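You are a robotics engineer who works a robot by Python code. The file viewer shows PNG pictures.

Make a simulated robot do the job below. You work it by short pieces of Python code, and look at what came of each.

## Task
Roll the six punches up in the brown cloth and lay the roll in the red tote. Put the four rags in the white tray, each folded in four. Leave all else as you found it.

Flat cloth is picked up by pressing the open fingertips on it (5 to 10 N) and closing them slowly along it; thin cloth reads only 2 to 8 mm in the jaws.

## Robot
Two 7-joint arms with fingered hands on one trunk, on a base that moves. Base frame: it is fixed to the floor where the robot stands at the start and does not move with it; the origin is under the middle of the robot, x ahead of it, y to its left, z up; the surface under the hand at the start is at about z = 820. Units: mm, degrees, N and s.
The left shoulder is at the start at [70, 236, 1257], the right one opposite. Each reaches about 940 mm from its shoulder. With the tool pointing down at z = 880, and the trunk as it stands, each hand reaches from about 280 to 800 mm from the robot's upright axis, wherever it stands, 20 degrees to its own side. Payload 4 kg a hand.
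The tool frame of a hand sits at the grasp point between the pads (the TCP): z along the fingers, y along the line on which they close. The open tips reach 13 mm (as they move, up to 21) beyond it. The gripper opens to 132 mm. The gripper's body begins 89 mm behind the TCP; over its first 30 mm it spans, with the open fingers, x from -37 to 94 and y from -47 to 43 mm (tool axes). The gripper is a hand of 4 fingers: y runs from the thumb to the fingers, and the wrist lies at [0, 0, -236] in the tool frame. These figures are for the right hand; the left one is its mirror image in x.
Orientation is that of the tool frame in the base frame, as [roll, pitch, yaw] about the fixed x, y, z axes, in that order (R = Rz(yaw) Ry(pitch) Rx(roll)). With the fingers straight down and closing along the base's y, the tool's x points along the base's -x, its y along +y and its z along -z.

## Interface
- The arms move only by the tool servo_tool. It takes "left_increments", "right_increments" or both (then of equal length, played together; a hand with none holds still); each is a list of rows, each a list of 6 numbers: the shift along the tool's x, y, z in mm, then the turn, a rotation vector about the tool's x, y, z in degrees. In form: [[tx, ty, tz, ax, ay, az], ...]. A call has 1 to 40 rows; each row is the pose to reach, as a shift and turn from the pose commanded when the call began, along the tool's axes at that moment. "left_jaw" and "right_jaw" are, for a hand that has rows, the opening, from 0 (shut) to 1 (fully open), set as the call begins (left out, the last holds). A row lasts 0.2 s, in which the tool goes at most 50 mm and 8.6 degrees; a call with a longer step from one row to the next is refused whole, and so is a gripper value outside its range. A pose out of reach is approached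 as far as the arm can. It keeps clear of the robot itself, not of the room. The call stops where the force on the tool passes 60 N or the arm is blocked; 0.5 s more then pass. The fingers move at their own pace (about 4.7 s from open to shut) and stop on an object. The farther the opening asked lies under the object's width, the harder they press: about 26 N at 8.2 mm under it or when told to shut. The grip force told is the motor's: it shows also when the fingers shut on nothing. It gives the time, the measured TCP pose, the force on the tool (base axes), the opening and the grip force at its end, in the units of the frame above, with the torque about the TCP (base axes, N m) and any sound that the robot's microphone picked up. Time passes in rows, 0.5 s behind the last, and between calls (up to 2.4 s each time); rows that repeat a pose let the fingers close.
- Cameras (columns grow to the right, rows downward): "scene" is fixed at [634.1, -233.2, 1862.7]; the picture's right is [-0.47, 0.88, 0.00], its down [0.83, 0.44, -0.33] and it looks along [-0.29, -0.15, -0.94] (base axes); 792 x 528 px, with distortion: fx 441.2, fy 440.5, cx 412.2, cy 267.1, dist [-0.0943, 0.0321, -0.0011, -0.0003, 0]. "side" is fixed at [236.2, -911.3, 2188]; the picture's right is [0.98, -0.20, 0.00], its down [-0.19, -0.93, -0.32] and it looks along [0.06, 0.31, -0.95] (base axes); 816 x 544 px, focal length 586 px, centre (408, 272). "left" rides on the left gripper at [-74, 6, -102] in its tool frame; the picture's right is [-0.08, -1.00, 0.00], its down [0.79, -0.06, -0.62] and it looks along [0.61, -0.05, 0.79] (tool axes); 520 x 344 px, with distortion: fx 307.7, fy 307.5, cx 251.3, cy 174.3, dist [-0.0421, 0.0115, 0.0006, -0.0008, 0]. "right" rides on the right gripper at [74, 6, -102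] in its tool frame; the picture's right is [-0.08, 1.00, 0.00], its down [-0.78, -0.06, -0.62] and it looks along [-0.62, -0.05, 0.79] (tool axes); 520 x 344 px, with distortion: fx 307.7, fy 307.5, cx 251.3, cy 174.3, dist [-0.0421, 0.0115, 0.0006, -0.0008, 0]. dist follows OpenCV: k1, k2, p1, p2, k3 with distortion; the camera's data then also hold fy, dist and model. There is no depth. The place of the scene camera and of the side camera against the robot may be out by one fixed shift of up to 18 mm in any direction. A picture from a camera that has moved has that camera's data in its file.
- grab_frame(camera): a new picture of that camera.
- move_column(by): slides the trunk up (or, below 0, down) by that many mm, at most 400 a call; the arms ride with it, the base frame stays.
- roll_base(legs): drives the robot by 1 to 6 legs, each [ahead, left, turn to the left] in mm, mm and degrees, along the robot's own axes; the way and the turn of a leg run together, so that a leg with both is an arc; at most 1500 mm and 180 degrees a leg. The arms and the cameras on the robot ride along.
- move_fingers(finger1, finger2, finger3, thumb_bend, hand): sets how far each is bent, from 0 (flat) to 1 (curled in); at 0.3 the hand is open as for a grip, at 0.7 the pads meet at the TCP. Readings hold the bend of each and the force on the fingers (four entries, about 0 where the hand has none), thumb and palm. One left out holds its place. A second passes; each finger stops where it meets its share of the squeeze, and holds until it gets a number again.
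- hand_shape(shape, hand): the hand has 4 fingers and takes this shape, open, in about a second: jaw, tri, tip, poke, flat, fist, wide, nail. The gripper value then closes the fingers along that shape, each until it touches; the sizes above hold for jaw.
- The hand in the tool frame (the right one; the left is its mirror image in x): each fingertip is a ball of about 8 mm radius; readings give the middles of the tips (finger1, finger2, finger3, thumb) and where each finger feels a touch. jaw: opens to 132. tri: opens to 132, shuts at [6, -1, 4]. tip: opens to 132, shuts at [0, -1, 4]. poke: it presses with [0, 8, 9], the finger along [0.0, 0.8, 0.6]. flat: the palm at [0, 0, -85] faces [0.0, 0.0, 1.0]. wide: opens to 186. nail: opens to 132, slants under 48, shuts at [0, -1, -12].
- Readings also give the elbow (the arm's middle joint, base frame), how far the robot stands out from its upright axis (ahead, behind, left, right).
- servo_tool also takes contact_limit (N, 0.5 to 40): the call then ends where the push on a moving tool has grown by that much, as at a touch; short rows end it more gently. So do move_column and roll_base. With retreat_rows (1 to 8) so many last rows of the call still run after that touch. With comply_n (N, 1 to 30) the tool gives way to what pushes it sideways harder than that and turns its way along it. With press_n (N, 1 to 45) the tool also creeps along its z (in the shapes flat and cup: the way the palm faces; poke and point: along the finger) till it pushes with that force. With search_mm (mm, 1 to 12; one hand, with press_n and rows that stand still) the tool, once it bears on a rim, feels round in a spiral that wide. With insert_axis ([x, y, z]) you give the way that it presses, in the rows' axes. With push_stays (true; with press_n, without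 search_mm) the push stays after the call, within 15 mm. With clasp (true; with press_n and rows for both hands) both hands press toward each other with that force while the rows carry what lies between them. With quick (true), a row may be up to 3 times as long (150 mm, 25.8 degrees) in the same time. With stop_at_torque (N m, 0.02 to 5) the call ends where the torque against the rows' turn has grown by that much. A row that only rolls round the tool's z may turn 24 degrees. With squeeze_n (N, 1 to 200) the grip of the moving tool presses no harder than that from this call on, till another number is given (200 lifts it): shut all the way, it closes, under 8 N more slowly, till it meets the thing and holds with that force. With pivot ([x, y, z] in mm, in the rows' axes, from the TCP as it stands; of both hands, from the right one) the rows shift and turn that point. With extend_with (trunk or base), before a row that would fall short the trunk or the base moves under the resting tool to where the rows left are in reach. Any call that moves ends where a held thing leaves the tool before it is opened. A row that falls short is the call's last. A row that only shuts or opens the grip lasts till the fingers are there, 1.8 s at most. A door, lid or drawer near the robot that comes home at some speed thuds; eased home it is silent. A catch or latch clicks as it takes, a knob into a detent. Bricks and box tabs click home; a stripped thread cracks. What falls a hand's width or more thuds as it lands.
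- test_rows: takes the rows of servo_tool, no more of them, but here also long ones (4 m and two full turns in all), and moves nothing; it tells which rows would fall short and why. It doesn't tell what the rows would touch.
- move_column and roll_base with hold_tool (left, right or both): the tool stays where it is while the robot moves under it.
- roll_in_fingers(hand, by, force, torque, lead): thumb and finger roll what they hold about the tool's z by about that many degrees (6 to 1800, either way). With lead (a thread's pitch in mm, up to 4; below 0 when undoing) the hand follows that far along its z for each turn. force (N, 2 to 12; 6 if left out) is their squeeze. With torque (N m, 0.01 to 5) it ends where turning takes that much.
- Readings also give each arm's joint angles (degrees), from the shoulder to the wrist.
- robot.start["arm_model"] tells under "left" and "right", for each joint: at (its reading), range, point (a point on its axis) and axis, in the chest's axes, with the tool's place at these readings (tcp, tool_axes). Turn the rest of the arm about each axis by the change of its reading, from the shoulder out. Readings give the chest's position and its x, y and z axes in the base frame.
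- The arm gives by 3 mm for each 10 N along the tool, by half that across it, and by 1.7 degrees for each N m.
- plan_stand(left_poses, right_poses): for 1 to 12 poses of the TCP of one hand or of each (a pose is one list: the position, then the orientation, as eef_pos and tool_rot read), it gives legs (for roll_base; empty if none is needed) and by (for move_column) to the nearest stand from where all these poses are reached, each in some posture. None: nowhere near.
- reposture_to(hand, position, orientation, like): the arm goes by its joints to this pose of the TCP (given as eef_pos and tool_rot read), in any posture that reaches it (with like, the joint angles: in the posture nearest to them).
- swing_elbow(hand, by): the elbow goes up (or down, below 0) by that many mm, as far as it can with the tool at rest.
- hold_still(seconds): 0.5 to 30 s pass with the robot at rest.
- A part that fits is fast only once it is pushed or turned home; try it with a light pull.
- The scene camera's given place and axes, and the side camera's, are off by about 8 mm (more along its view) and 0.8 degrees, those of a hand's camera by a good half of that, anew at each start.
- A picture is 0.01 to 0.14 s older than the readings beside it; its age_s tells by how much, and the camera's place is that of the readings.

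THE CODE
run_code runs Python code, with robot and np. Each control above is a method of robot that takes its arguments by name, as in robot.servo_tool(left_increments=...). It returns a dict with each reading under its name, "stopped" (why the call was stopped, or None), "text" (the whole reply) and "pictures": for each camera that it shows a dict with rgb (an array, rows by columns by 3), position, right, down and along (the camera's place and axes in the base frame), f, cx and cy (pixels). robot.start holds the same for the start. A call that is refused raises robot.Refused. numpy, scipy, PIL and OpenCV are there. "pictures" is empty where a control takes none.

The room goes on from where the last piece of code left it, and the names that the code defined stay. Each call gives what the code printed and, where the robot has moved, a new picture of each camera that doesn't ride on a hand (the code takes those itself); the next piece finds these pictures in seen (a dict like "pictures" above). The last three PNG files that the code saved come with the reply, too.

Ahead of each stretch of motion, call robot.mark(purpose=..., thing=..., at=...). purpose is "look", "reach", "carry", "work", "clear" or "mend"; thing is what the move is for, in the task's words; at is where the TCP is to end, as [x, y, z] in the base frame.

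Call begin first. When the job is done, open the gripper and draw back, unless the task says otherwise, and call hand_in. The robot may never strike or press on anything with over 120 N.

Request:
begin()

```text
The code runs in /workdir/runs/start0.
time_s: 0.0
left_eef_pos: [524.6, -6.6, 1013.4]
left_tool_rot: [179.9, -0.6, -179.9]
left_force: [0.0, 0.0, 0.0]
left_ft_torque: [0.0, 0.0, 0.0]
left_width: 131.9
left_grip_force: 0.0
left_shape: jaw
left_bend: [0.3, 0.3, 0.3, 0.3]
left_finger forces: [0.0, 0.0, 0.0, 0.1, 0.1, 0.0]
left_fingertips: [[-22.9, 73.7, 5.7], [0.0, 74.6, 4.8], [23.6, 74.1, 4.3], [-0.2, -75.7, 4.0]]
left_joint angles: [115.7, 6.1, -113.3, 90.1, -69.7, 26.0, -96.6]
left_elbow: [389.1, 244.1, 1397.0]
right_eef_pos: [337.6, -451.2, 959.4]
right_tool_rot: [179.6, -0.4, -179.7]
right_force: [0.0, 0.0, 0.0]
right_ft_torque: [0.0, 0.0, 0.0]
right_width: 131.9
right_grip_force: 0.1
right_shape: jaw
right_bend: [0.3, 0.3, 0.3, 0.3]
right_finger forces: [0.0, 0.0, 0.0, 0.1, 0.0, 0.0]
right_fingertips: [[22.8, 73.4, 5.2], [-0.1, 74.0, 4.9], [-22.7, 73.9, 4.9], [-0.5, -75.4, 4.5]]
right_joint angles: [5.9, 107.2, -14.8, 129.1, -72.6, 8.3, 36.9]
right_elbow: [89.8, -569.9, 1353.9]
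trunk travel left (down, up): [-736.0, 204.0]
robot x, y, heading: [1.8, 0.1, 0.0]
stands out: [630.0, 290.0, 310.0, 650.0]
chest position: [3.7, -2.3, 1256.3]
chest axes: [[1.0, 0.0, -0.0029], [0.0, 1.0, 0.0018], [0.0029, -0.0018, 1.0]]
at 0 s; pictures: scene, side
```

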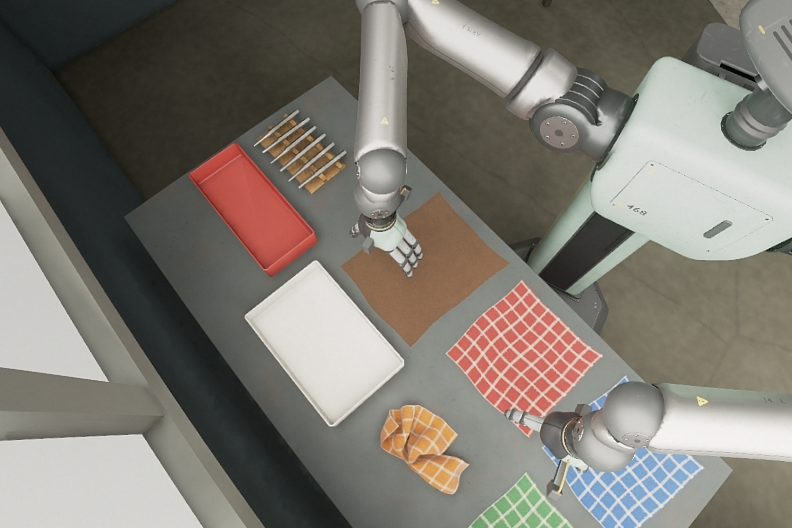

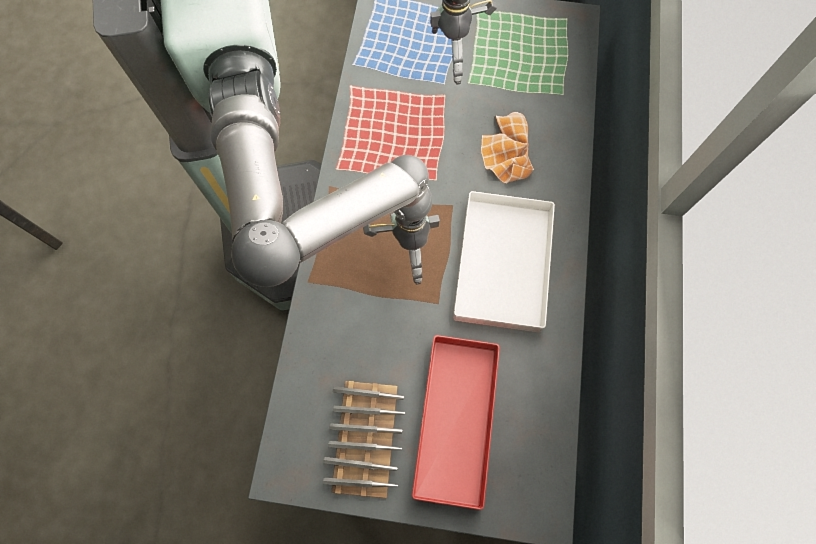

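```python
import numpy as np, cv2, json
from PIL import Image
print(robot.start.keys())
for k,v in robot.start.items():
    if k not in ('pictures','text'): print(k, v)
for c,p in robot.start['pictures'].items():
    print(c,{k:v for k,v in p.items() if k!='rgb'})
print([m for m in dir(robot) if not m.startswith('_')])
P={}
for c in ['scene','side','left','right']:
    r=robot.grab_frame(camera=c)
    P[c]=r['pictures'][c]
    print(c,{k:v for k,v in P[c].items() if k!='rgb'})
def save(img,name,scale=1,box=None):
    im=Image.fromarray(img)
    if box: im=im.crop(box)
    if scale!=1: im=im.resize((int(im.width*scale),int(im.height*scale)),Image.BICUBIC)
    im.save(name)
save(P['side']['rgb'],'side.png',2)
save(P['left']['rgb'],'left.png',2)
save(P['right']['rgb'],'right.png',2)
```

```text
dict_keys(['stopped', 'text', 'time_s', 'left_eef_pos', 'left_tool_rot', 'left_force', 'left_ft_torque', 'left_width', 'left_grip_force', 'left_shape', 'left_bend', 'left_finger forces', 'left_fingertips', 'left_joint angles', 'left_elbow', 'right_eef_pos', 'right_tool_rot', 'right_force', 'right_ft_torque', 'right_width', 'right_grip_force', 'right_shape', 'right_bend', 'right_finger forces', 'right_fingertips', 'right_joint angles', 'right_elbow', 'trunk travel left (down, up)', 'robot x, y, heading', 'stands out', 'chest position', 'chest axes', 'pictures', 'arm_model'])
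stopped None
time_s 0.0
left_eef_pos [524.6, -6.6, 1013.4]
left_tool_rot [179.9, -0.6, -179.9]
left_force [0.0, 0.0, 0.0]
left_ft_torque [0.0, 0.0, 0.0]
left_width 131.9
left_grip_force 0.0
left_shape jaw
left_bend [0.3, 0.3, 0.3, 0.3]
left_finger forces [0.0, 0.0, 0.0, 0.1, 0.1, 0.0]
left_fingertips [[-22.9, 73.7, 5.7], [0.0, 74.6, 4.8], [23.6, 74.1, 4.3], [-0.2, -75.7, 4.0]]
left_joint angles [115.7, 6.1, -113.3, 90.1, -69.7, 26.0, -96.6]
left_elbow [389.1, 244.1, 1397.0]
right_eef_pos [337.6, -451.2, 959.4]
right_tool_rot [179.6, -0.4, -179.7]
right_force [0.0, 0.0, 0.0]
right_ft_torque [0.0, 0.0, 0.0]
right_width 131.9
right_grip_force 0.1
right_shape jaw
right_bend [0.3, 0.3, 0.3, 0.3]
right_finger forces [0.0, 0.0, 0.0, 0.1, 0.0, 0.0]
right_fingertips [[22.8, 73.4, 5.2], [-0.1, 74.0, 4.9], [-22.7, 73.9, 4.9], [-0.5, -75.4, 4.5]]
right_joint angles [5.9, 107.2, -14.8, 129.1, -72.6, 8.3, 36.9]
right_elbow [89.8, -569.9, 1353.9]
trunk travel left (down, up) [-736.0, 204.0]
robot x, y, heading [1.8, 0.1, 0.0]
stands out [630.0, 290.0, 310.0, 650.0]
chest position [3.7, -2.3, 1256.3]
chest axes [[1.0, 0.0, -0.0029], [0.0, 1.0, 0.0018], [0.0029, -0.0018, 1.0]]
arm_model {'left': {'at': [115.74, 6.08, -113.28, 90.08, -69.71, 25.97, -96.56], 'range': [[-66.0, 170.0], [-23.0, 147.0], [-147.0, 147.0], [2.0, 144.0], [-84.0, 84.0], [-115.0, 115.0], [-172.0, 172.0]], 'point': [[66.3, 164.6, 0.2], [66.3, 237.8, 0.0], [159.5, 248.9, 45.3], [385.2, 246.2, 141.1], [485.8, -6.6, 67.4], [519.6, -2.7, -3.3], [519.4, -2.7, -58.3]], 'axis': [[0.0, -1.0, 0.0018], [-0.437, 0.0017, 0.8995], [-0.8944, -0.1067, -0.4343], [0.3637, 0.3915, -0.8453], [-0.8948, -0.1055, -0.4339], [-0.1168, 0.9932, -0.0006], [0.0043, 0.0011, 1.0]], 'slides': [False, False, False, False, False, False, False], 'tcp':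 [518.6, -2.9, -239.7], 'tool_axes': [[-1.0, -0.0025, 0.0043], [-0.0025, 1.0, -0.0011], [-0.0043, -0.0011, -1.0]]}, 'right': {'at': [5.95, 107.21, -14.84, 129.09, -72.56, 8.3, 36.91], 'range': [[-66.0, 170.0], [-23.0, 147.0], [-147.0, 147.0], [2.0, 144.0], [-84.0, 84.0], [-115.0, 115.0], [-172.0, 172.0]], 'point': [[66.3, -160.0, 0.8], [66.3, -233.2, 0.9], [63.0, -332.7, 31.7], [86.3, -567.2, 99.3], [325.3, -439.8, 21.0], [332.1, -448.6, -56.7], [332.1, -448.4, -111.7]], 'axis': [[0.0, -1.0, 0.0018], [-0.9943, -0.0002, -0.1065], [-0.0315, -0.9547, 0.2959], [0.1563, 0.2877, 0.9449], [0.598, -0.7889, 0.1413], [0.7968, 0.6043, 0.0014], [-0.0007, 0.0033, -1.0]], 'slides': [False, False, False, False, False, False, False], 'tcp': [332.0, -447.8, -293.1], 'tool_axes': [[-1.0, -0.0047, 0.0007], [-0.0047, 1.0, 0.0034], [-0.0007, 0.0033, -1.0]]}}
scene {'position': array([ 634.1, -233.2, 1862.7]), 'right': array([-0.4706,  0.8823,  0.    ]), 'down': array([ 0.8332,  0.4444, -0.329 ]), 'along': array([-0.2903, -0.1548, -0.9443]), 'f': 441.2, 'cx': 412.2, 'cy': 267.1, 'fy': 440.5, 'dist': array([-0.0943,  0.0321, -0.0011, -0.0003,  0.    ]), 'model': 'radial', 'age_s': 0.033}
right {'position': array([ 264.5, -446.8, 1061.9]), 'right': array([0.0709, 0.9974, 0.0055]), 'down': array([ 0.7891, -0.0596,  0.6113]), 'along': array([ 0.6101, -0.039 , -0.7914]), 'f': 307.7, 'cx': 251.3, 'cy': 174.3, 'fy': 307.5, 'dist': array([-0.0421,  0.0115,  0.0006, -0.0008,  0.    ]), 'model': 'radial', 'age_s': 0.017}
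left {'position': array([ 5.9980e+02, -1.0000e+00,  1.1156e+03]), 'right': array([ 0.0817, -0.9967, -0.0022]), 'down': array([-0.7785, -0.0652,  0.6243]), 'along': array([-0.6224, -0.0493, -0.7812]), 'f': 307.7, 'cx': 251.3, 'cy': 174.3, 'fy': 307.5, 'dist': array([-0.0421,  0.0115,  0.0006, -0.0008,  0.    ]), 'model': 'radial', 'age_s': 0.037}
side {'position': array([ 236.2, -911.3, 2188. ]), 'right': array([ 0.9799, -0.1996,  0.    ]), 'down': array([-0.1893, -0.9293, -0.3173]), 'along': array([ 0.0633,  0.3109, -0.9483]), 'f': 586.3, 'cx': 408.0, 'cy': 272.0, 'age_s': 0.015}
['Refused', 'start']
scene {'position': array([ 634.1, -233.2, 1862.7]), 'right': array([-0.4706,  0.8823,  0.    ]), 'down': array([ 0.8332,  0.4444, -0.329 ]), 'along': array([-0.2903, -0.1548, -0.9443]), 'f': 441.2, 'cx': 412.2, 'cy': 267.1, 'fy': 440.5, 'dist': array([-0.0943,  0.0321, -0.0011, -0.0003,  0.    ]), 'model': 'radial', 'age_s': 0.033}
side {'position': array([ 236.2, -911.3, 2188. ]), 'right': array([ 0.9799, -0.1996,  0.    ]), 'down': array([-0.1893, -0.9293, -0.3173]), 'along': array([ 0.0633,  0.3109, -0.9483]), 'f': 586.3, 'cx': 408.0, 'cy': 272.0, 'age_s': 0.015}
left {'position': array([ 5.9980e+02, -1.0000e+00,  1.1156e+03]), 'right': array([ 0.0817, -0.9967, -0.0022]), 'down': array([-0.7785, -0.0652,  0.6243]), 'along': array([-0.6224, -0.0493, -0.7812]), 'f': 307.7, 'cx': 251.3, 'cy': 174.3, 'fy': 307.5, 'dist': array([-0.0421,  0.0115,  0.0006, -0.0008,  0.    ]), 'model': 'radial', 'age_s': 0.037}
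right {'position': array([ 264.5, -446.8, 1061.9]), 'right': array([0.0709, 0.9974, 0.0055]), 'down': array([ 0.7891, -0.0596,  0.6113]), 'along': array([ 0.6101, -0.039 , -0.7914]), 'f': 307.7, 'cx': 251.3, 'cy': 174.3, 'fy': 307.5, 'dist': array([-0.0421,  0.0115,  0.0006, -0.0008,  0.    ]), 'model': 'radial', 'age_s': 0.017}
at 0 s; pictures: side.png, left.png, right.png
```

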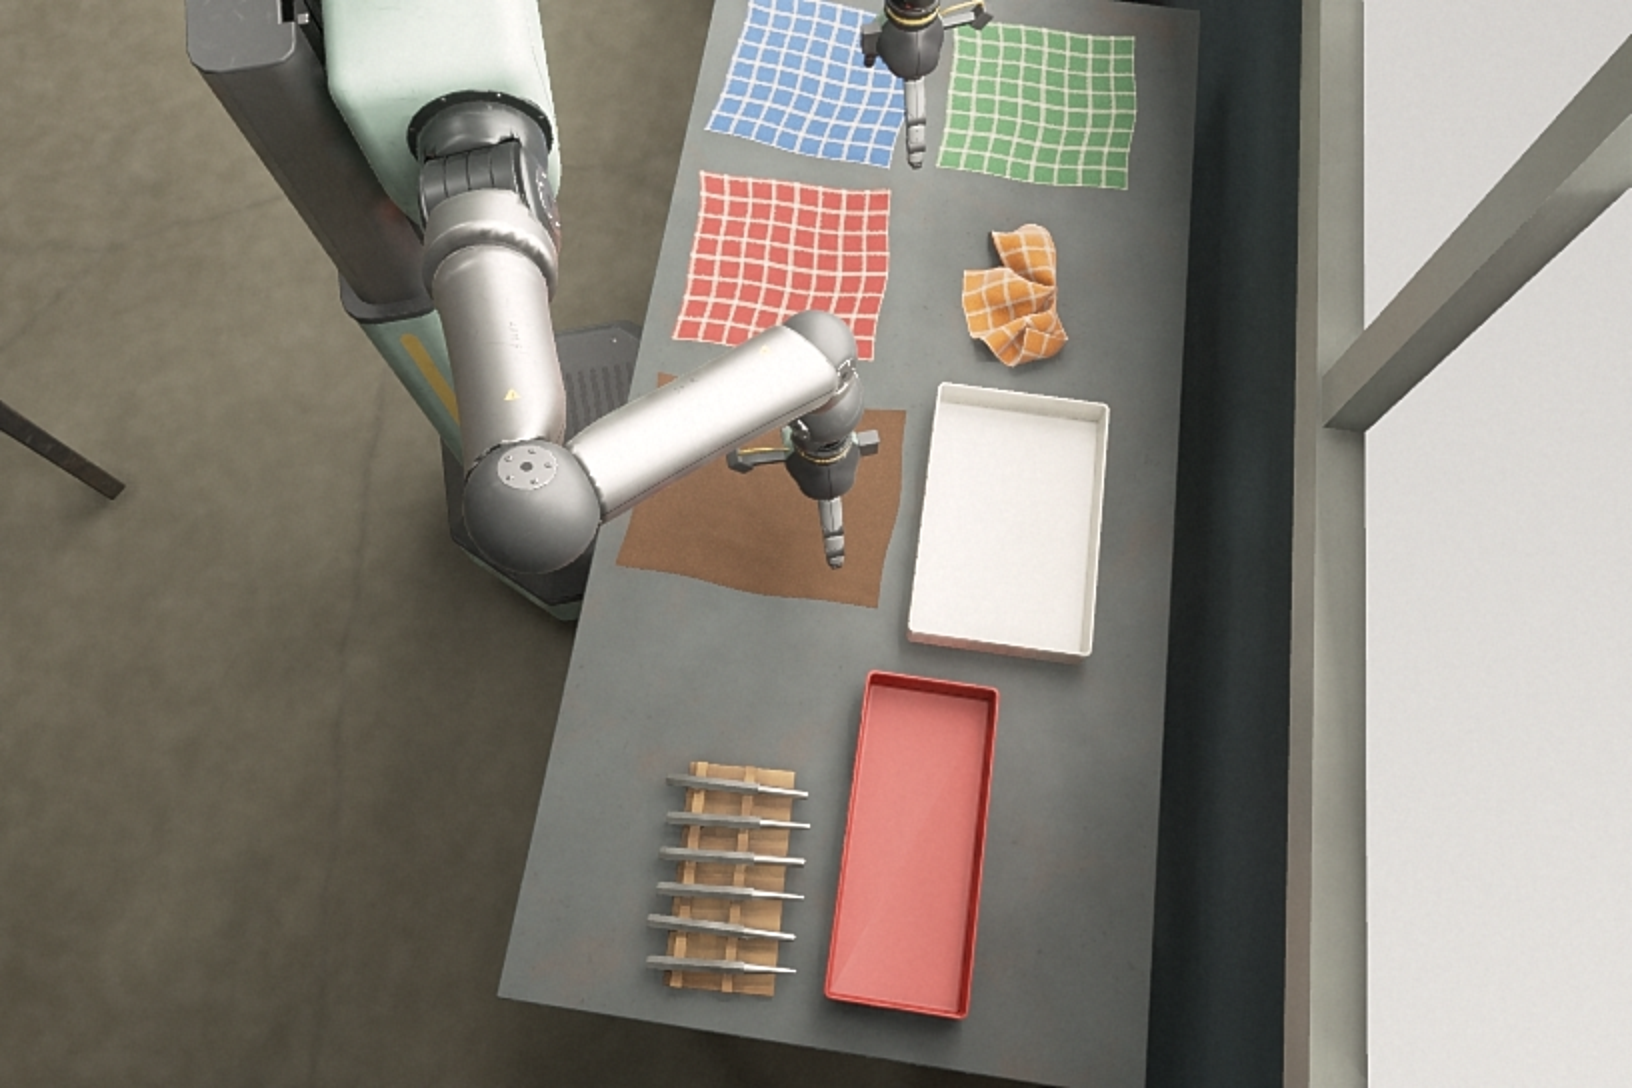

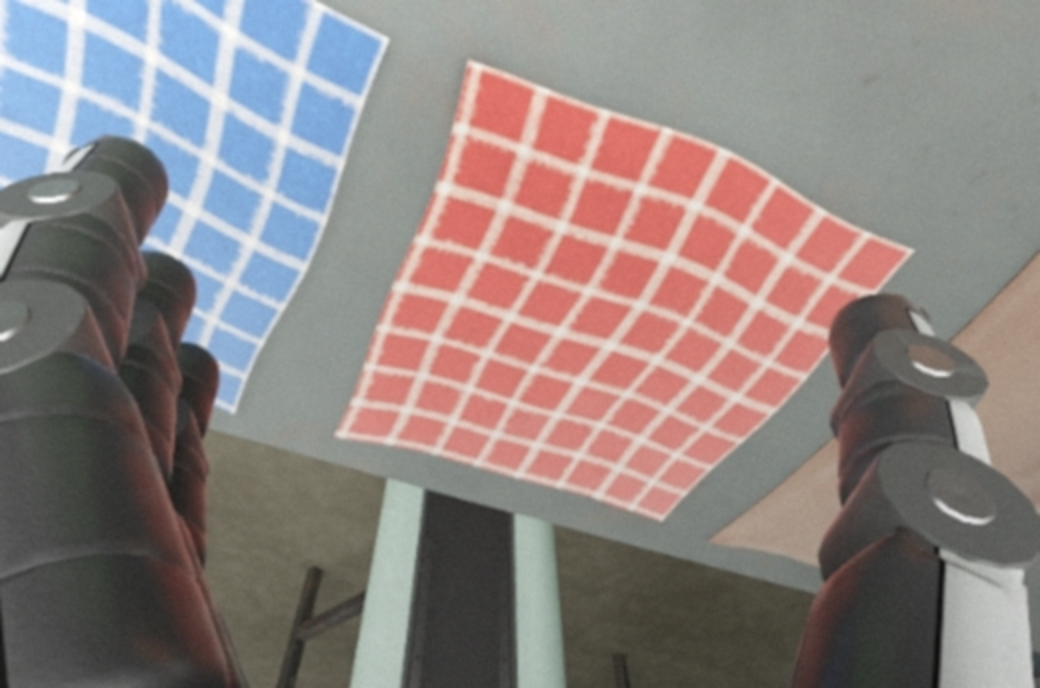

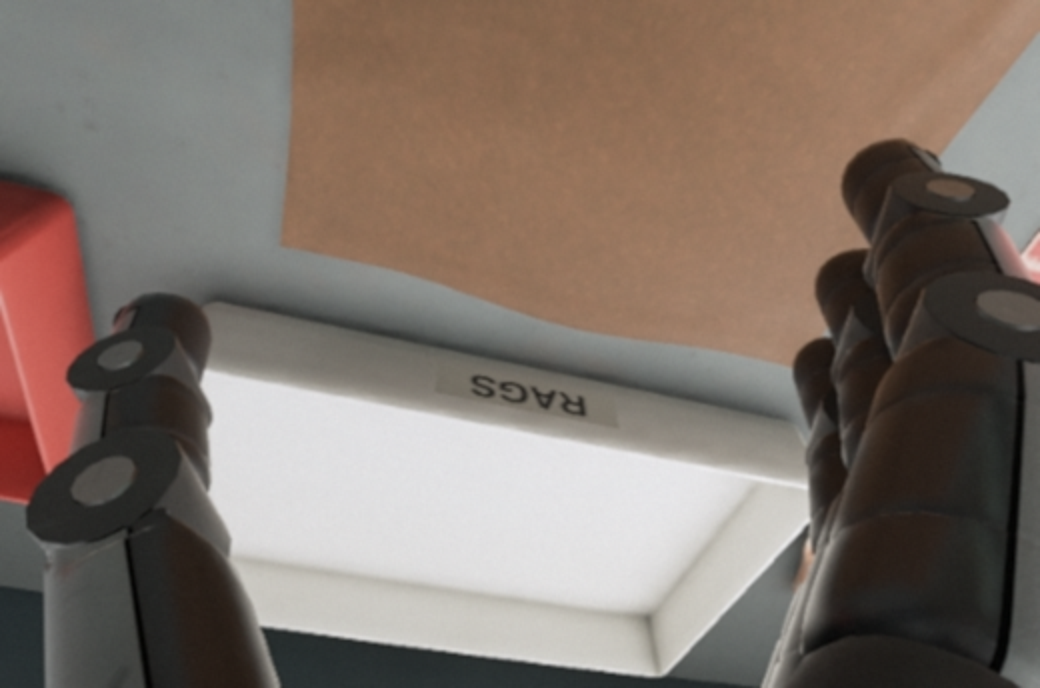

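```python
from scipy.spatial.transform import Rotation as Rot
from PIL import ImageDraw
def proj(p,X):
    X=np.asarray(X,float); d=X-p['position']
    x=d@p['right']; y=d@p['down']; z=d@p['along']
    z=np.where(z<1,np.nan,z)
    x=x/z;y=y/z
    if 'dist' in p:
        k1,k2,p1,p2,k3=p['dist']; r2=x*x+y*y
        rad=1+k1*r2+k2*r2*r2+k3*r2**3
        x,y=x*rad+2*p1*x*y+p2*(r2+2*x*x), y*rad+p1*(r2+2*y*y)+2*p2*x*y
    return np.stack([p['f']*x+p['cx'],p.get('fy',p['f'])*y+p['cy']],-1)
def ray(p,u,v):
    K=np.array([[p['f'],0,p['cx']],[0,p.get('fy',p['f']),p['cy']],[0,0,1]])
    xy=cv2.undistortPoints(np.array([[[u,v]]],float),K,np.array(p.get('dist',np.zeros(5)),float))[0,0]
    d=xy[0]*p['right']+xy[1]*p['down']+p['along']
    return d/np.linalg.norm(d)
def bp(p,u,v,z=820):
    d=ray(p,u,v); t=(z-p['position'][2])/d[2]
    return p['position']+t*d
def tri(obs):
    A=np.zeros((3,3));b=np.zeros(3)
    for p,u,v in obs:
        d=ray(p,u,v);M=np.eye(3)-np.outer(d,d);A+=M;b+=M@p['position']
    X=np.linalg.solve(A,b)
    res=[np.linalg.norm(np.cross(X-p['position'],ray(p,u,v))) for p,u,v in obs]
    return X,res
def ortho(p,xr,yr,z=820,s=1.0,grid=50,name=None):
    # picture: up = +x, left = +y
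    xs=np.arange(xr[1],xr[0],-1/s); ys=np.arange(yr[1],yr[0],-1/s)
    Y,X=np.meshgrid(ys,xs)
    uv=proj(p,np.stack([X,Y,np.full_like(X,z)],-1)).astype(np.float32)
    uv=np.nan_to_num(uv,nan=-100)
    img=cv2.remap(p['rgb'],uv[...,0],uv[...,1],cv2.INTER_CUBIC)
    im=Image.fromarray(img)
    if grid:
        d=ImageDraw.Draw(im,'RGBA')
        for x in range(int(np.ceil(xr[0]/grid))*grid,int(xr[1])+1,grid):
            v=(xr[1]-x)*s; d.line([(0,v),(im.width,v)],fill=(0,255,255,70)); d.text((2,v+1),str(x),fill=(255,255,0,255))
        for y in range(int(np.ceil(yr[0]/grid))*grid,int(yr[1])+1,grid):
            u=(yr[1]-y)*s; d.line([(u,0),(u,im.height)],fill=(0,255,255,70)); d.text((u+2,2),str(y),fill=(255,255,0,255))
    if name: im.save(name)
    return im
ortho(P['side'],(50,900),(-1100,500),name='o_side.png')
ortho(P['scene'],(50,900),(-1100,500),name='o_scene.png')
save(P['scene']['rgb'],'scene.png',2)
```

```text
at 0 s; pictures: o_side.png, o_scene.png, scene.png
```

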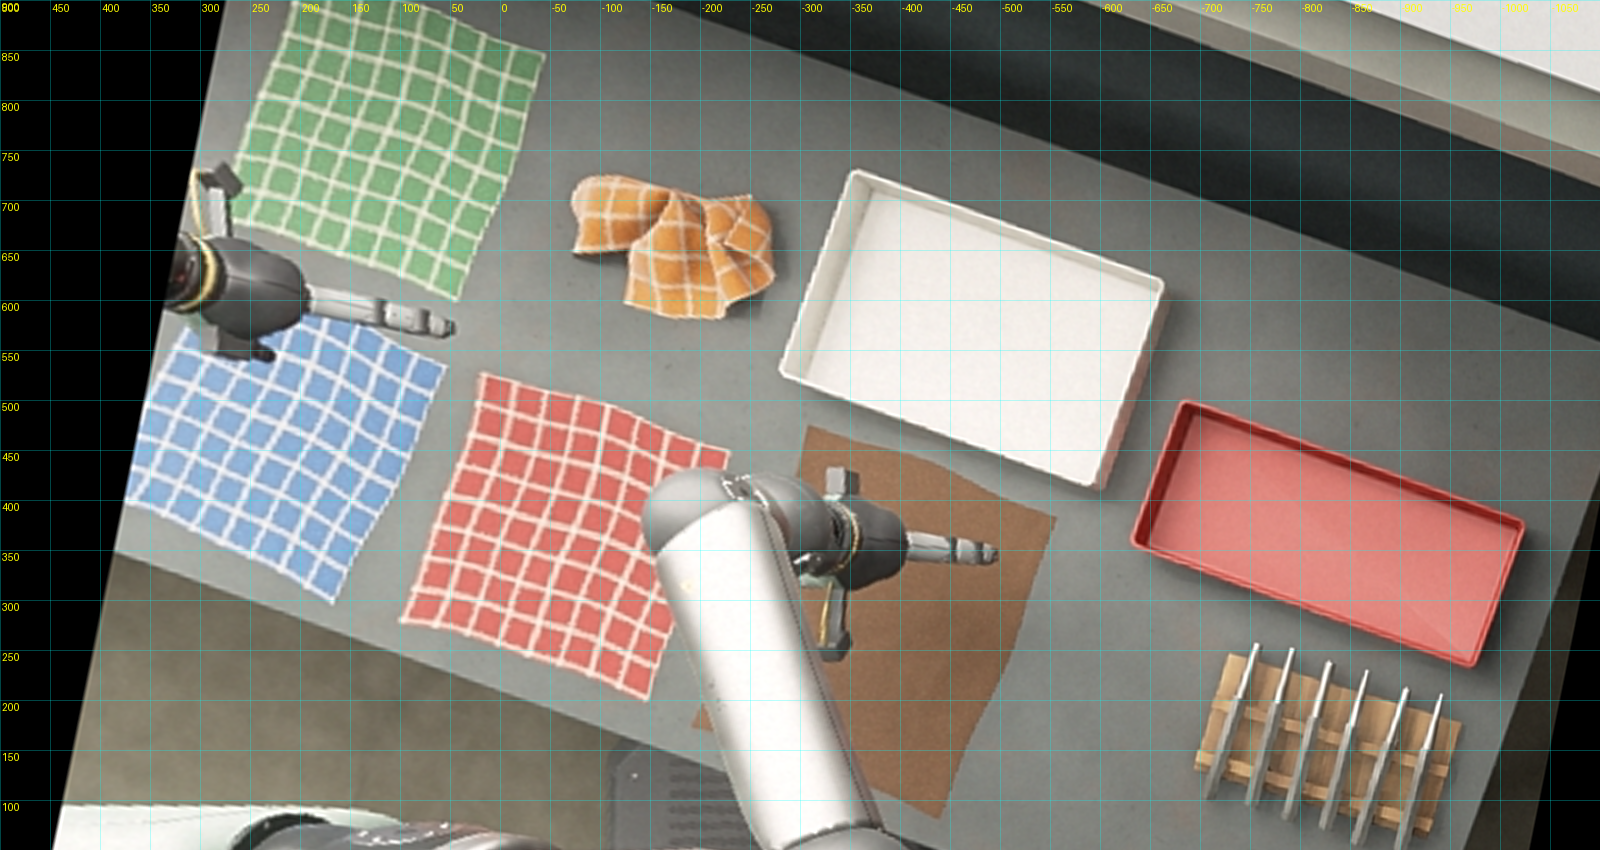

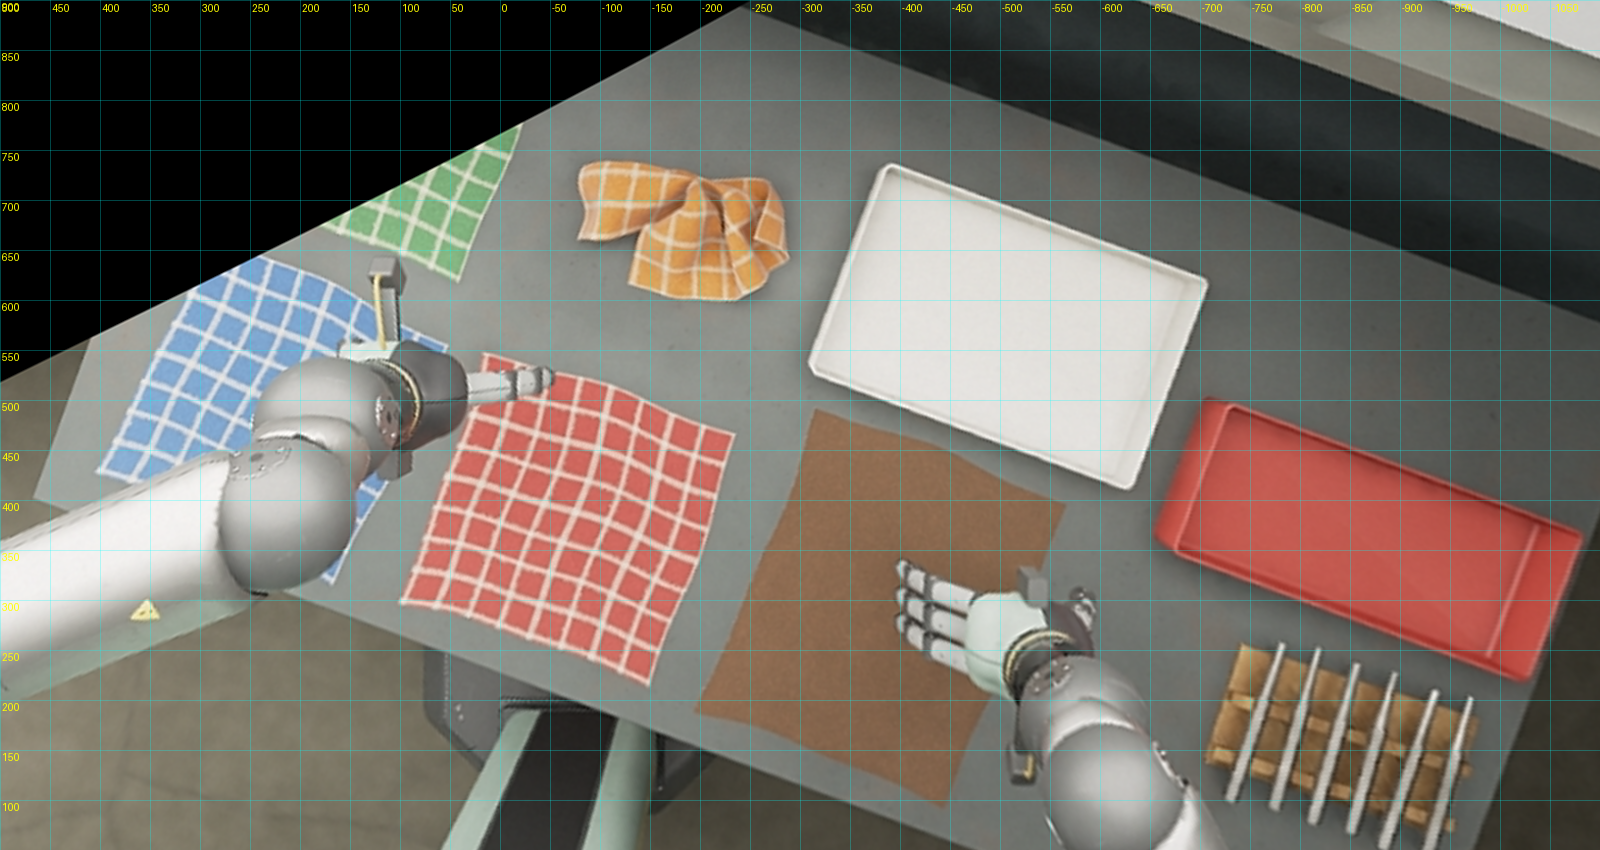

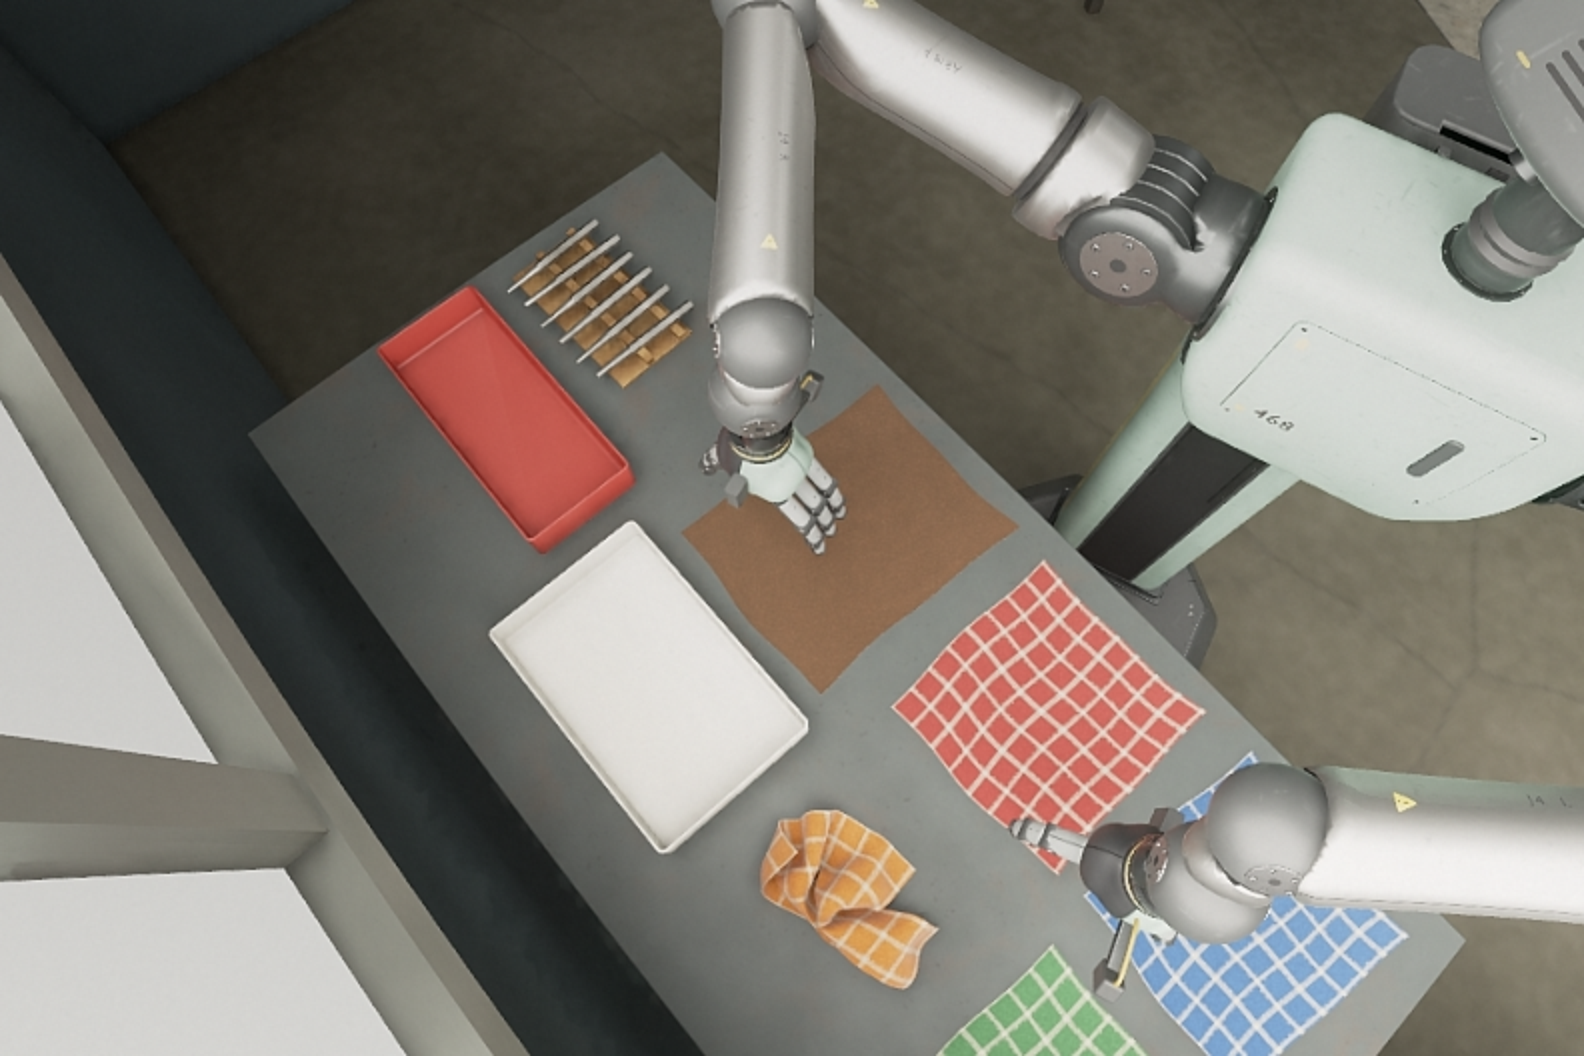

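```python
import time
def avg(cam,n=6):
    acc=None
    for i in range(n):
        p=robot.grab_frame(camera=cam)['pictures'][cam]
        acc=p['rgb'].astype(float) if acc is None else acc+p['rgb']
    p=dict(p); p['rgb']=(acc/n).round().astype(np.uint8); return p
P0={c:avg(c) for c in ['scene','side','left','right']}
save(P0['side']['rgb'],'a.png',8,(310,365,430,510))
save(P0['scene']['rgb'],'b.png',9,(240,95,360,205))
a=Image.fromarray(P0['scene']['rgb']).crop((370,395,480,505)).resize((880,880),Image.BICUBIC)
b=Image.fromarray(P0['side']['rgb']).crop((465,103,553,191)).resize((880,880),Image.BICUBIC)
im=Image.new('RGB',(1760,880)); im.paste(a,(0,0)); im.paste(b,(880,0)); im.save('c.png')
```

```text
at 0 s; pictures: a.png, b.png, c.png
```

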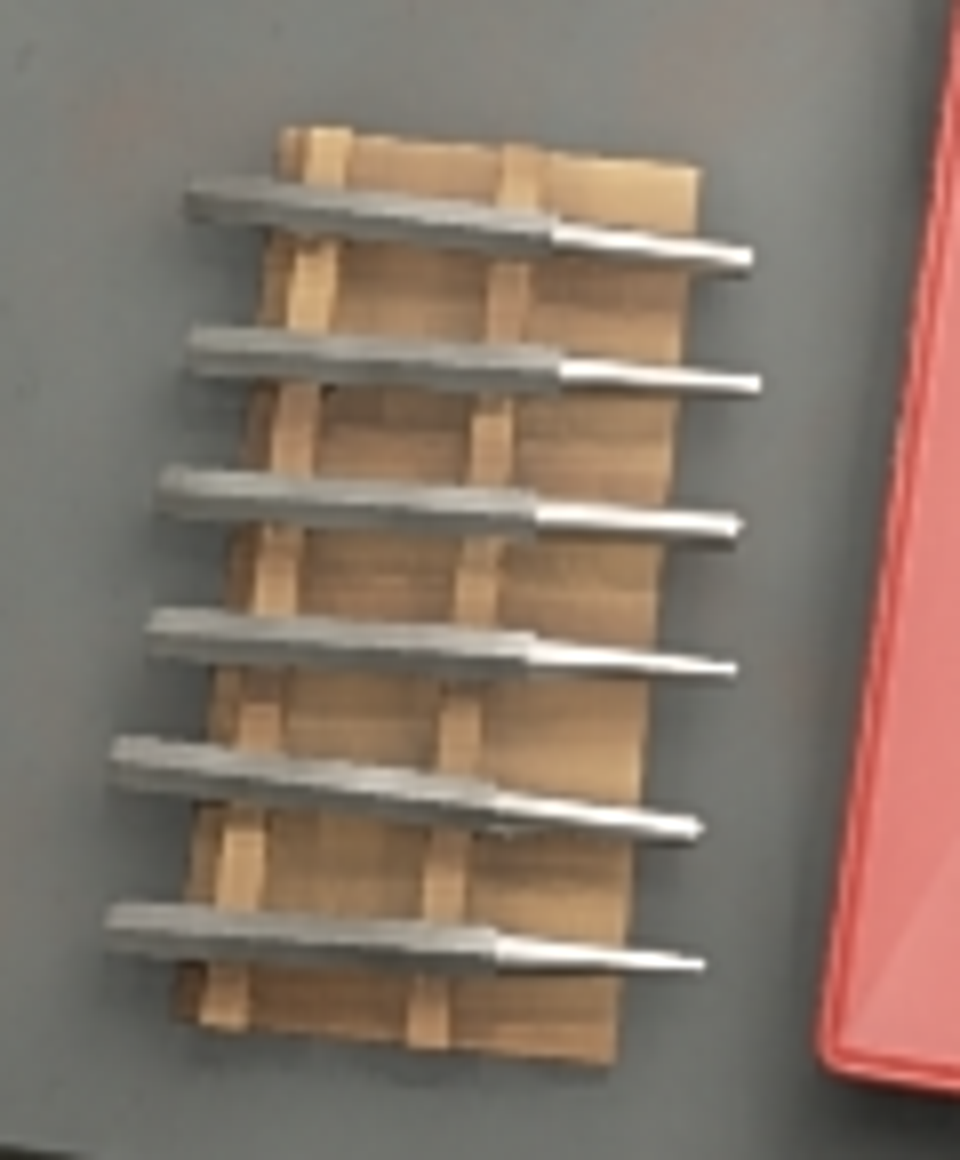

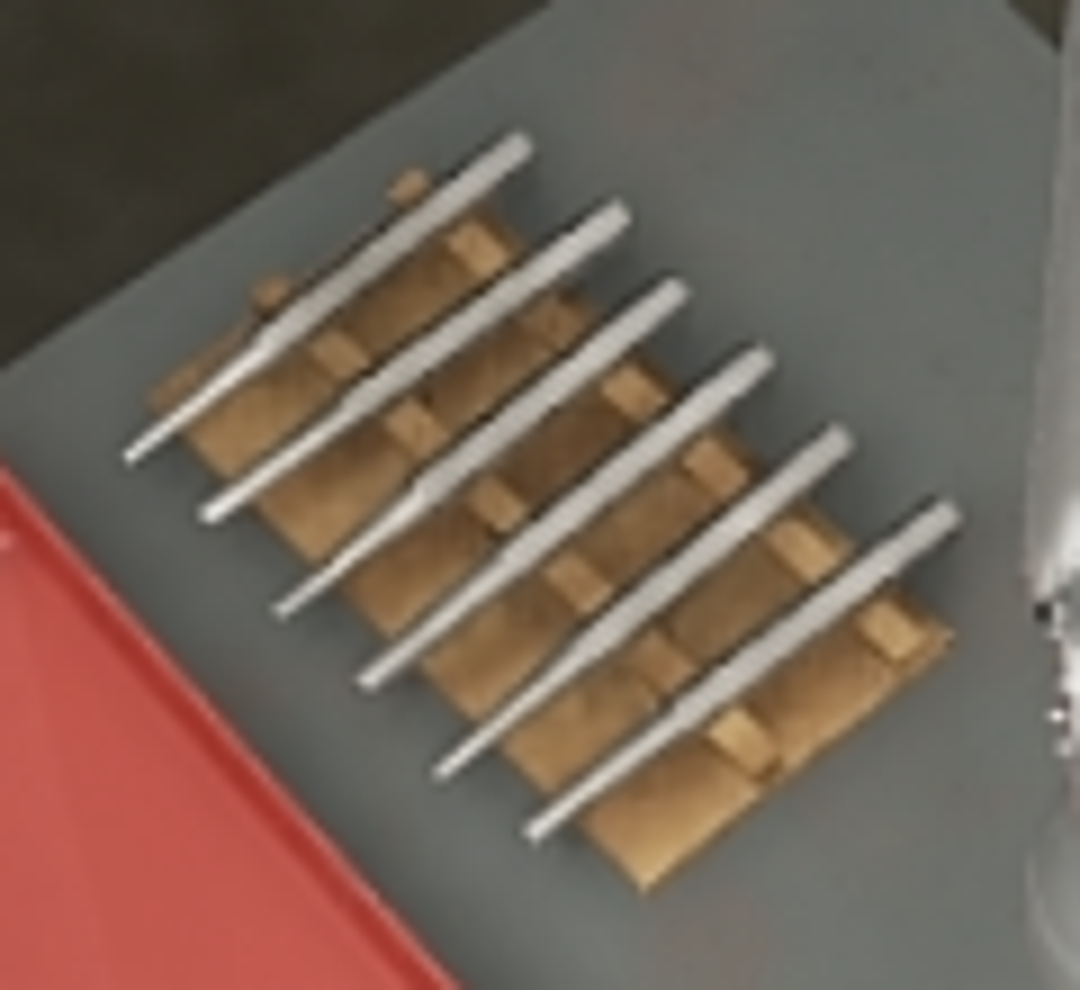

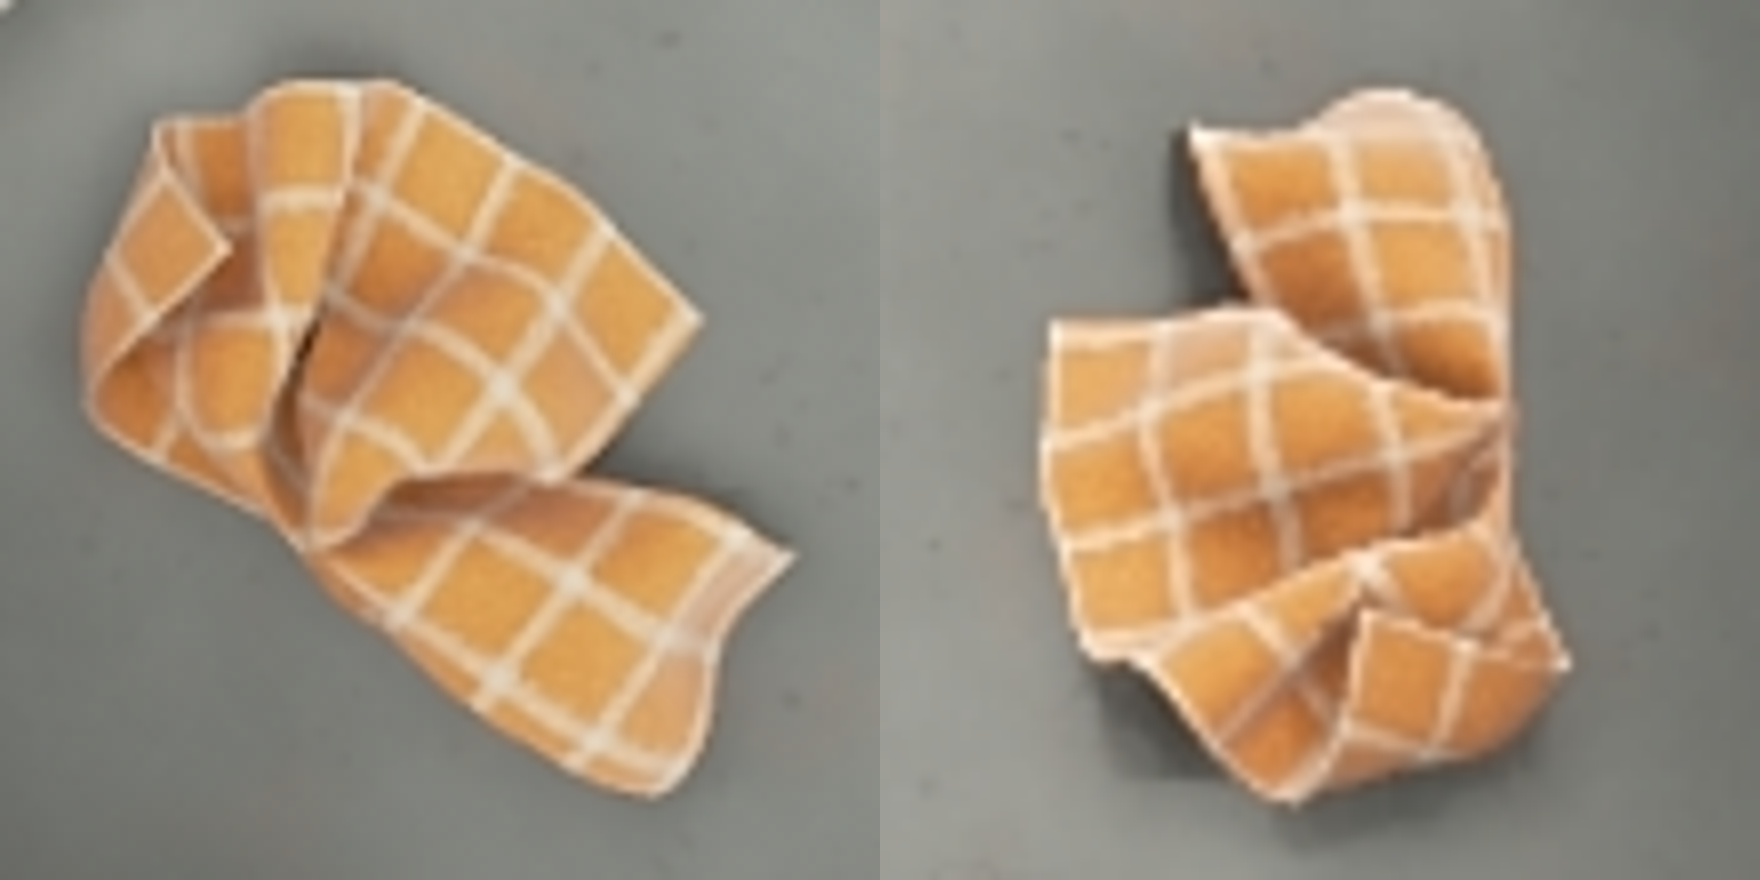

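```python
def crops(items,name,half=12,sc=8,cols=8):
    W=2*half*sc
    rows=(len(items)+cols-1)//cols
    out=Image.new('RGB',(cols*(W+4),rows*(W+4)))
    for i,(lab,p,u,v) in enumerate(items):
        M=np.array([[1/sc,0,u-half],[0,1/sc,v-half]],np.float32)
        c=cv2.warpAffine(p['rgb'],M,(W,W),flags=cv2.INTER_CUBIC|cv2.WARP_INVERSE_MAP)
        im=Image.fromarray(c); d=ImageDraw.Draw(im)
        m=half*sc
        for a,b in [((m-14,m),(m-4,m)),((m+4,m),(m+14,m)),((m,m-14),(m,m-4)),((m,m+4),(m,m+14))]: d.line([a,b],fill=(255,0,255))
        d.text((2,2),f'{lab} {u:.1f},{v:.1f}',fill=(255,255,0))
        out.paste(im,((i%cols)*(W+4),(i//cols)*(W+4)))
    out.save(name)
h=lambda u,v:(u/2-0.25,v/2-0.25)
pts={
 'rNR':{'scene':h(1045,562),'side':h(673,338),'left':h(662,520)},
 'rNL':{'scene':h(1205,711),'side':h(702,173),'left':h(336,435)},
 'rFL':{'scene':h(1060,875),'side':h(890,190),'left':h(470,61)},
 'rFR':{'scene':h(893,707),'side':h(873,359),'left':h(914,251)},
 'bNR':{'scene':h(1253,753),'side':h(706,128),'left':h(235,412)},
 'bFR':{'scene':h(1086,895),'side':h(890,167),'left':h(388,38)},
 'gNR':{'scene':h(1053,946),'side':h(938,167)},
 'cNL':{'scene':h(1018,526),'side':h(659,372),'left':h(710,541)},
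 'cNR':{'scene':h(878,385),'side':h(617,564)},
 'cFR':{'scene':h(682,533),'side':h(878,607),'right':h(282,246)},
 'cFL':{'scene':h(822,693),'side':h(906,410)},
 'tNR':{'scene':h(661,152),'side':h(498,996)},
}
items=[(k+':'+c,P0[c],*uv) for k,d in pts.items() for c,uv in d.items()]
crops(items,'a.png')
```

```text
at 0 s; pictures: a.png
```

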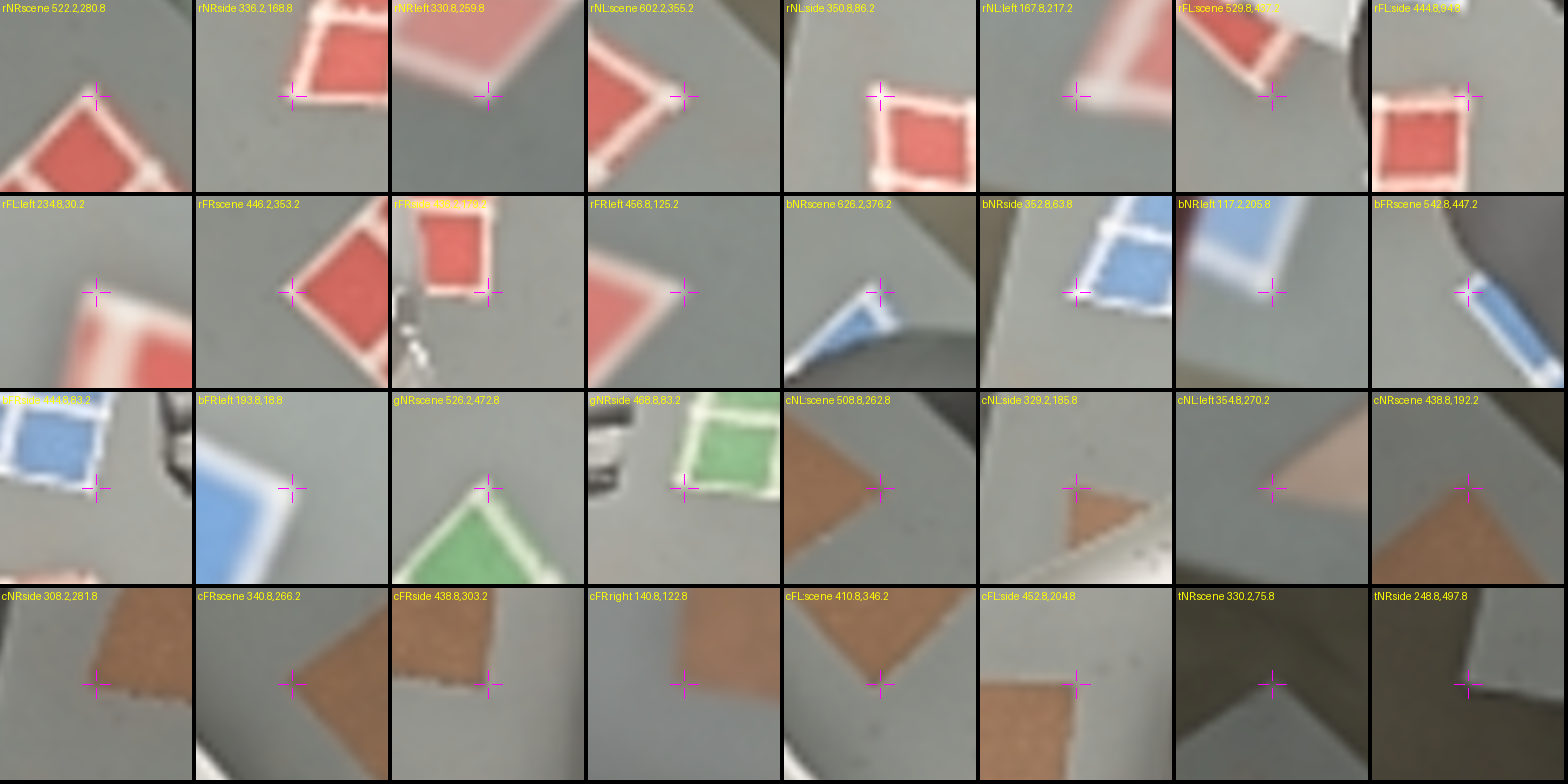

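```python
from scipy.optimize import least_squares
offs={'rNR':{'scene':(-.5,-1),'side':(-.2,1),'left':(.2,0)},'rNL':{'scene':(.6,.2),'side':(-1,-.8),'left':(-1.2,.5)},
'rFL':{'scene':(-1.2,-.3),'side':(0,-.4),'left':(-.7,-1)},'rFR':{'scene':(-.5,0),'side':(.2,.6),'left':(.4,0)},
'bNR':{'scene':(-1,-1.2),'side':(-.7,.6),'left':(.2,.7)},'bFR':{'scene':(-1,0),'side':(.2,.2),'left':(.6,-.2)},
'gNR':{'scene':(-.7,-.4),'side':(-.7,.3)},'cNL':{'scene':(.2,0),'side':(-.5,0),'left':(-.7,.2)},'cNR':{'scene':(.2,-.4),'side':(-1,.2)},
'cFR':{'scene':(-.2,0),'side':(.2,.4),'right':(-1.1,.7)},'cFL':{'scene':(-.2,.4),'side':(.1,0)},'tNR':{'scene':(.3,-.5),'side':(0,.5)}}
OBS=[]
for k,d in pts.items():
    for c,uv in d.items(): OBS.append((k,c,P0[c],uv[0]+offs[k][c][0],uv[1]+offs[k][c][1]))
sd=[((188,200),(752,257)),((188,348),(761,384)),((158,490),(744,526)),((147,628),(737,669)),((110,756),(704,828)),((105,923),(706,965))]
sc=[((955,510),(528,838)),((848,435),(435,777)),((770,355),(360,688)),((685,287),(274,615)),((626,210),(202,519)),((528,143),(124,461))]
for i in range(6):
    for j,n in enumerate('HT'):
        OBS.append((f'p{i}{n}','side',P0['side'],310+(sd[i][j][0]+.5)/8-.5,365+(sd[i][j][1]+.5)/8-.5))
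        OBS.append((f'p{i}{n}','scene',P0['scene'],240+(sc[i][j][0]+.5)/9-.5,95+(sc[i][j][1]+.5)/9-.5))
def RM(rpy): return Rot.from_euler('xyz',rpy,degrees=True).as_matrix()
S=robot.start
def tips(S,h): return np.array(S[h+'_eef_pos'])+np.array(S[h+'_fingertips'])@RM(S[h+'_tool_rot']).T
items=[]
for h_ in ['left','right']:
    T=tips(S,h_)
    for c in ['scene','side']:
        for i in range(4): items.append((f'{h_[0]}{i}{c}',P0[c],*proj(P0[c],T[i])))
crops(items,'a.png',half=16,sc=6)
for h_ in ['left','right']:
    im=Image.fromarray(P0[h_]['rgb']).resize((1560,1032),Image.BICUBIC); d=ImageDraw.Draw(im)
    for t in tips(S,h_):
        dirs=np.random.randn(4000,3); dirs/=np.linalg.norm(dirs,axis=1)[:,None]
        uv=proj(P0[h_],t+8*dirs)*3+1
        hull=cv2.convexHull(uv.astype(np.float32))[:,0]
        d.line([tuple(q) for q in hull]+[tuple(hull[0])],fill=(0,255,0))
    im.save(h_+'.png')
```

```text
at 0 s; pictures: a.png, left.png, right.png
```

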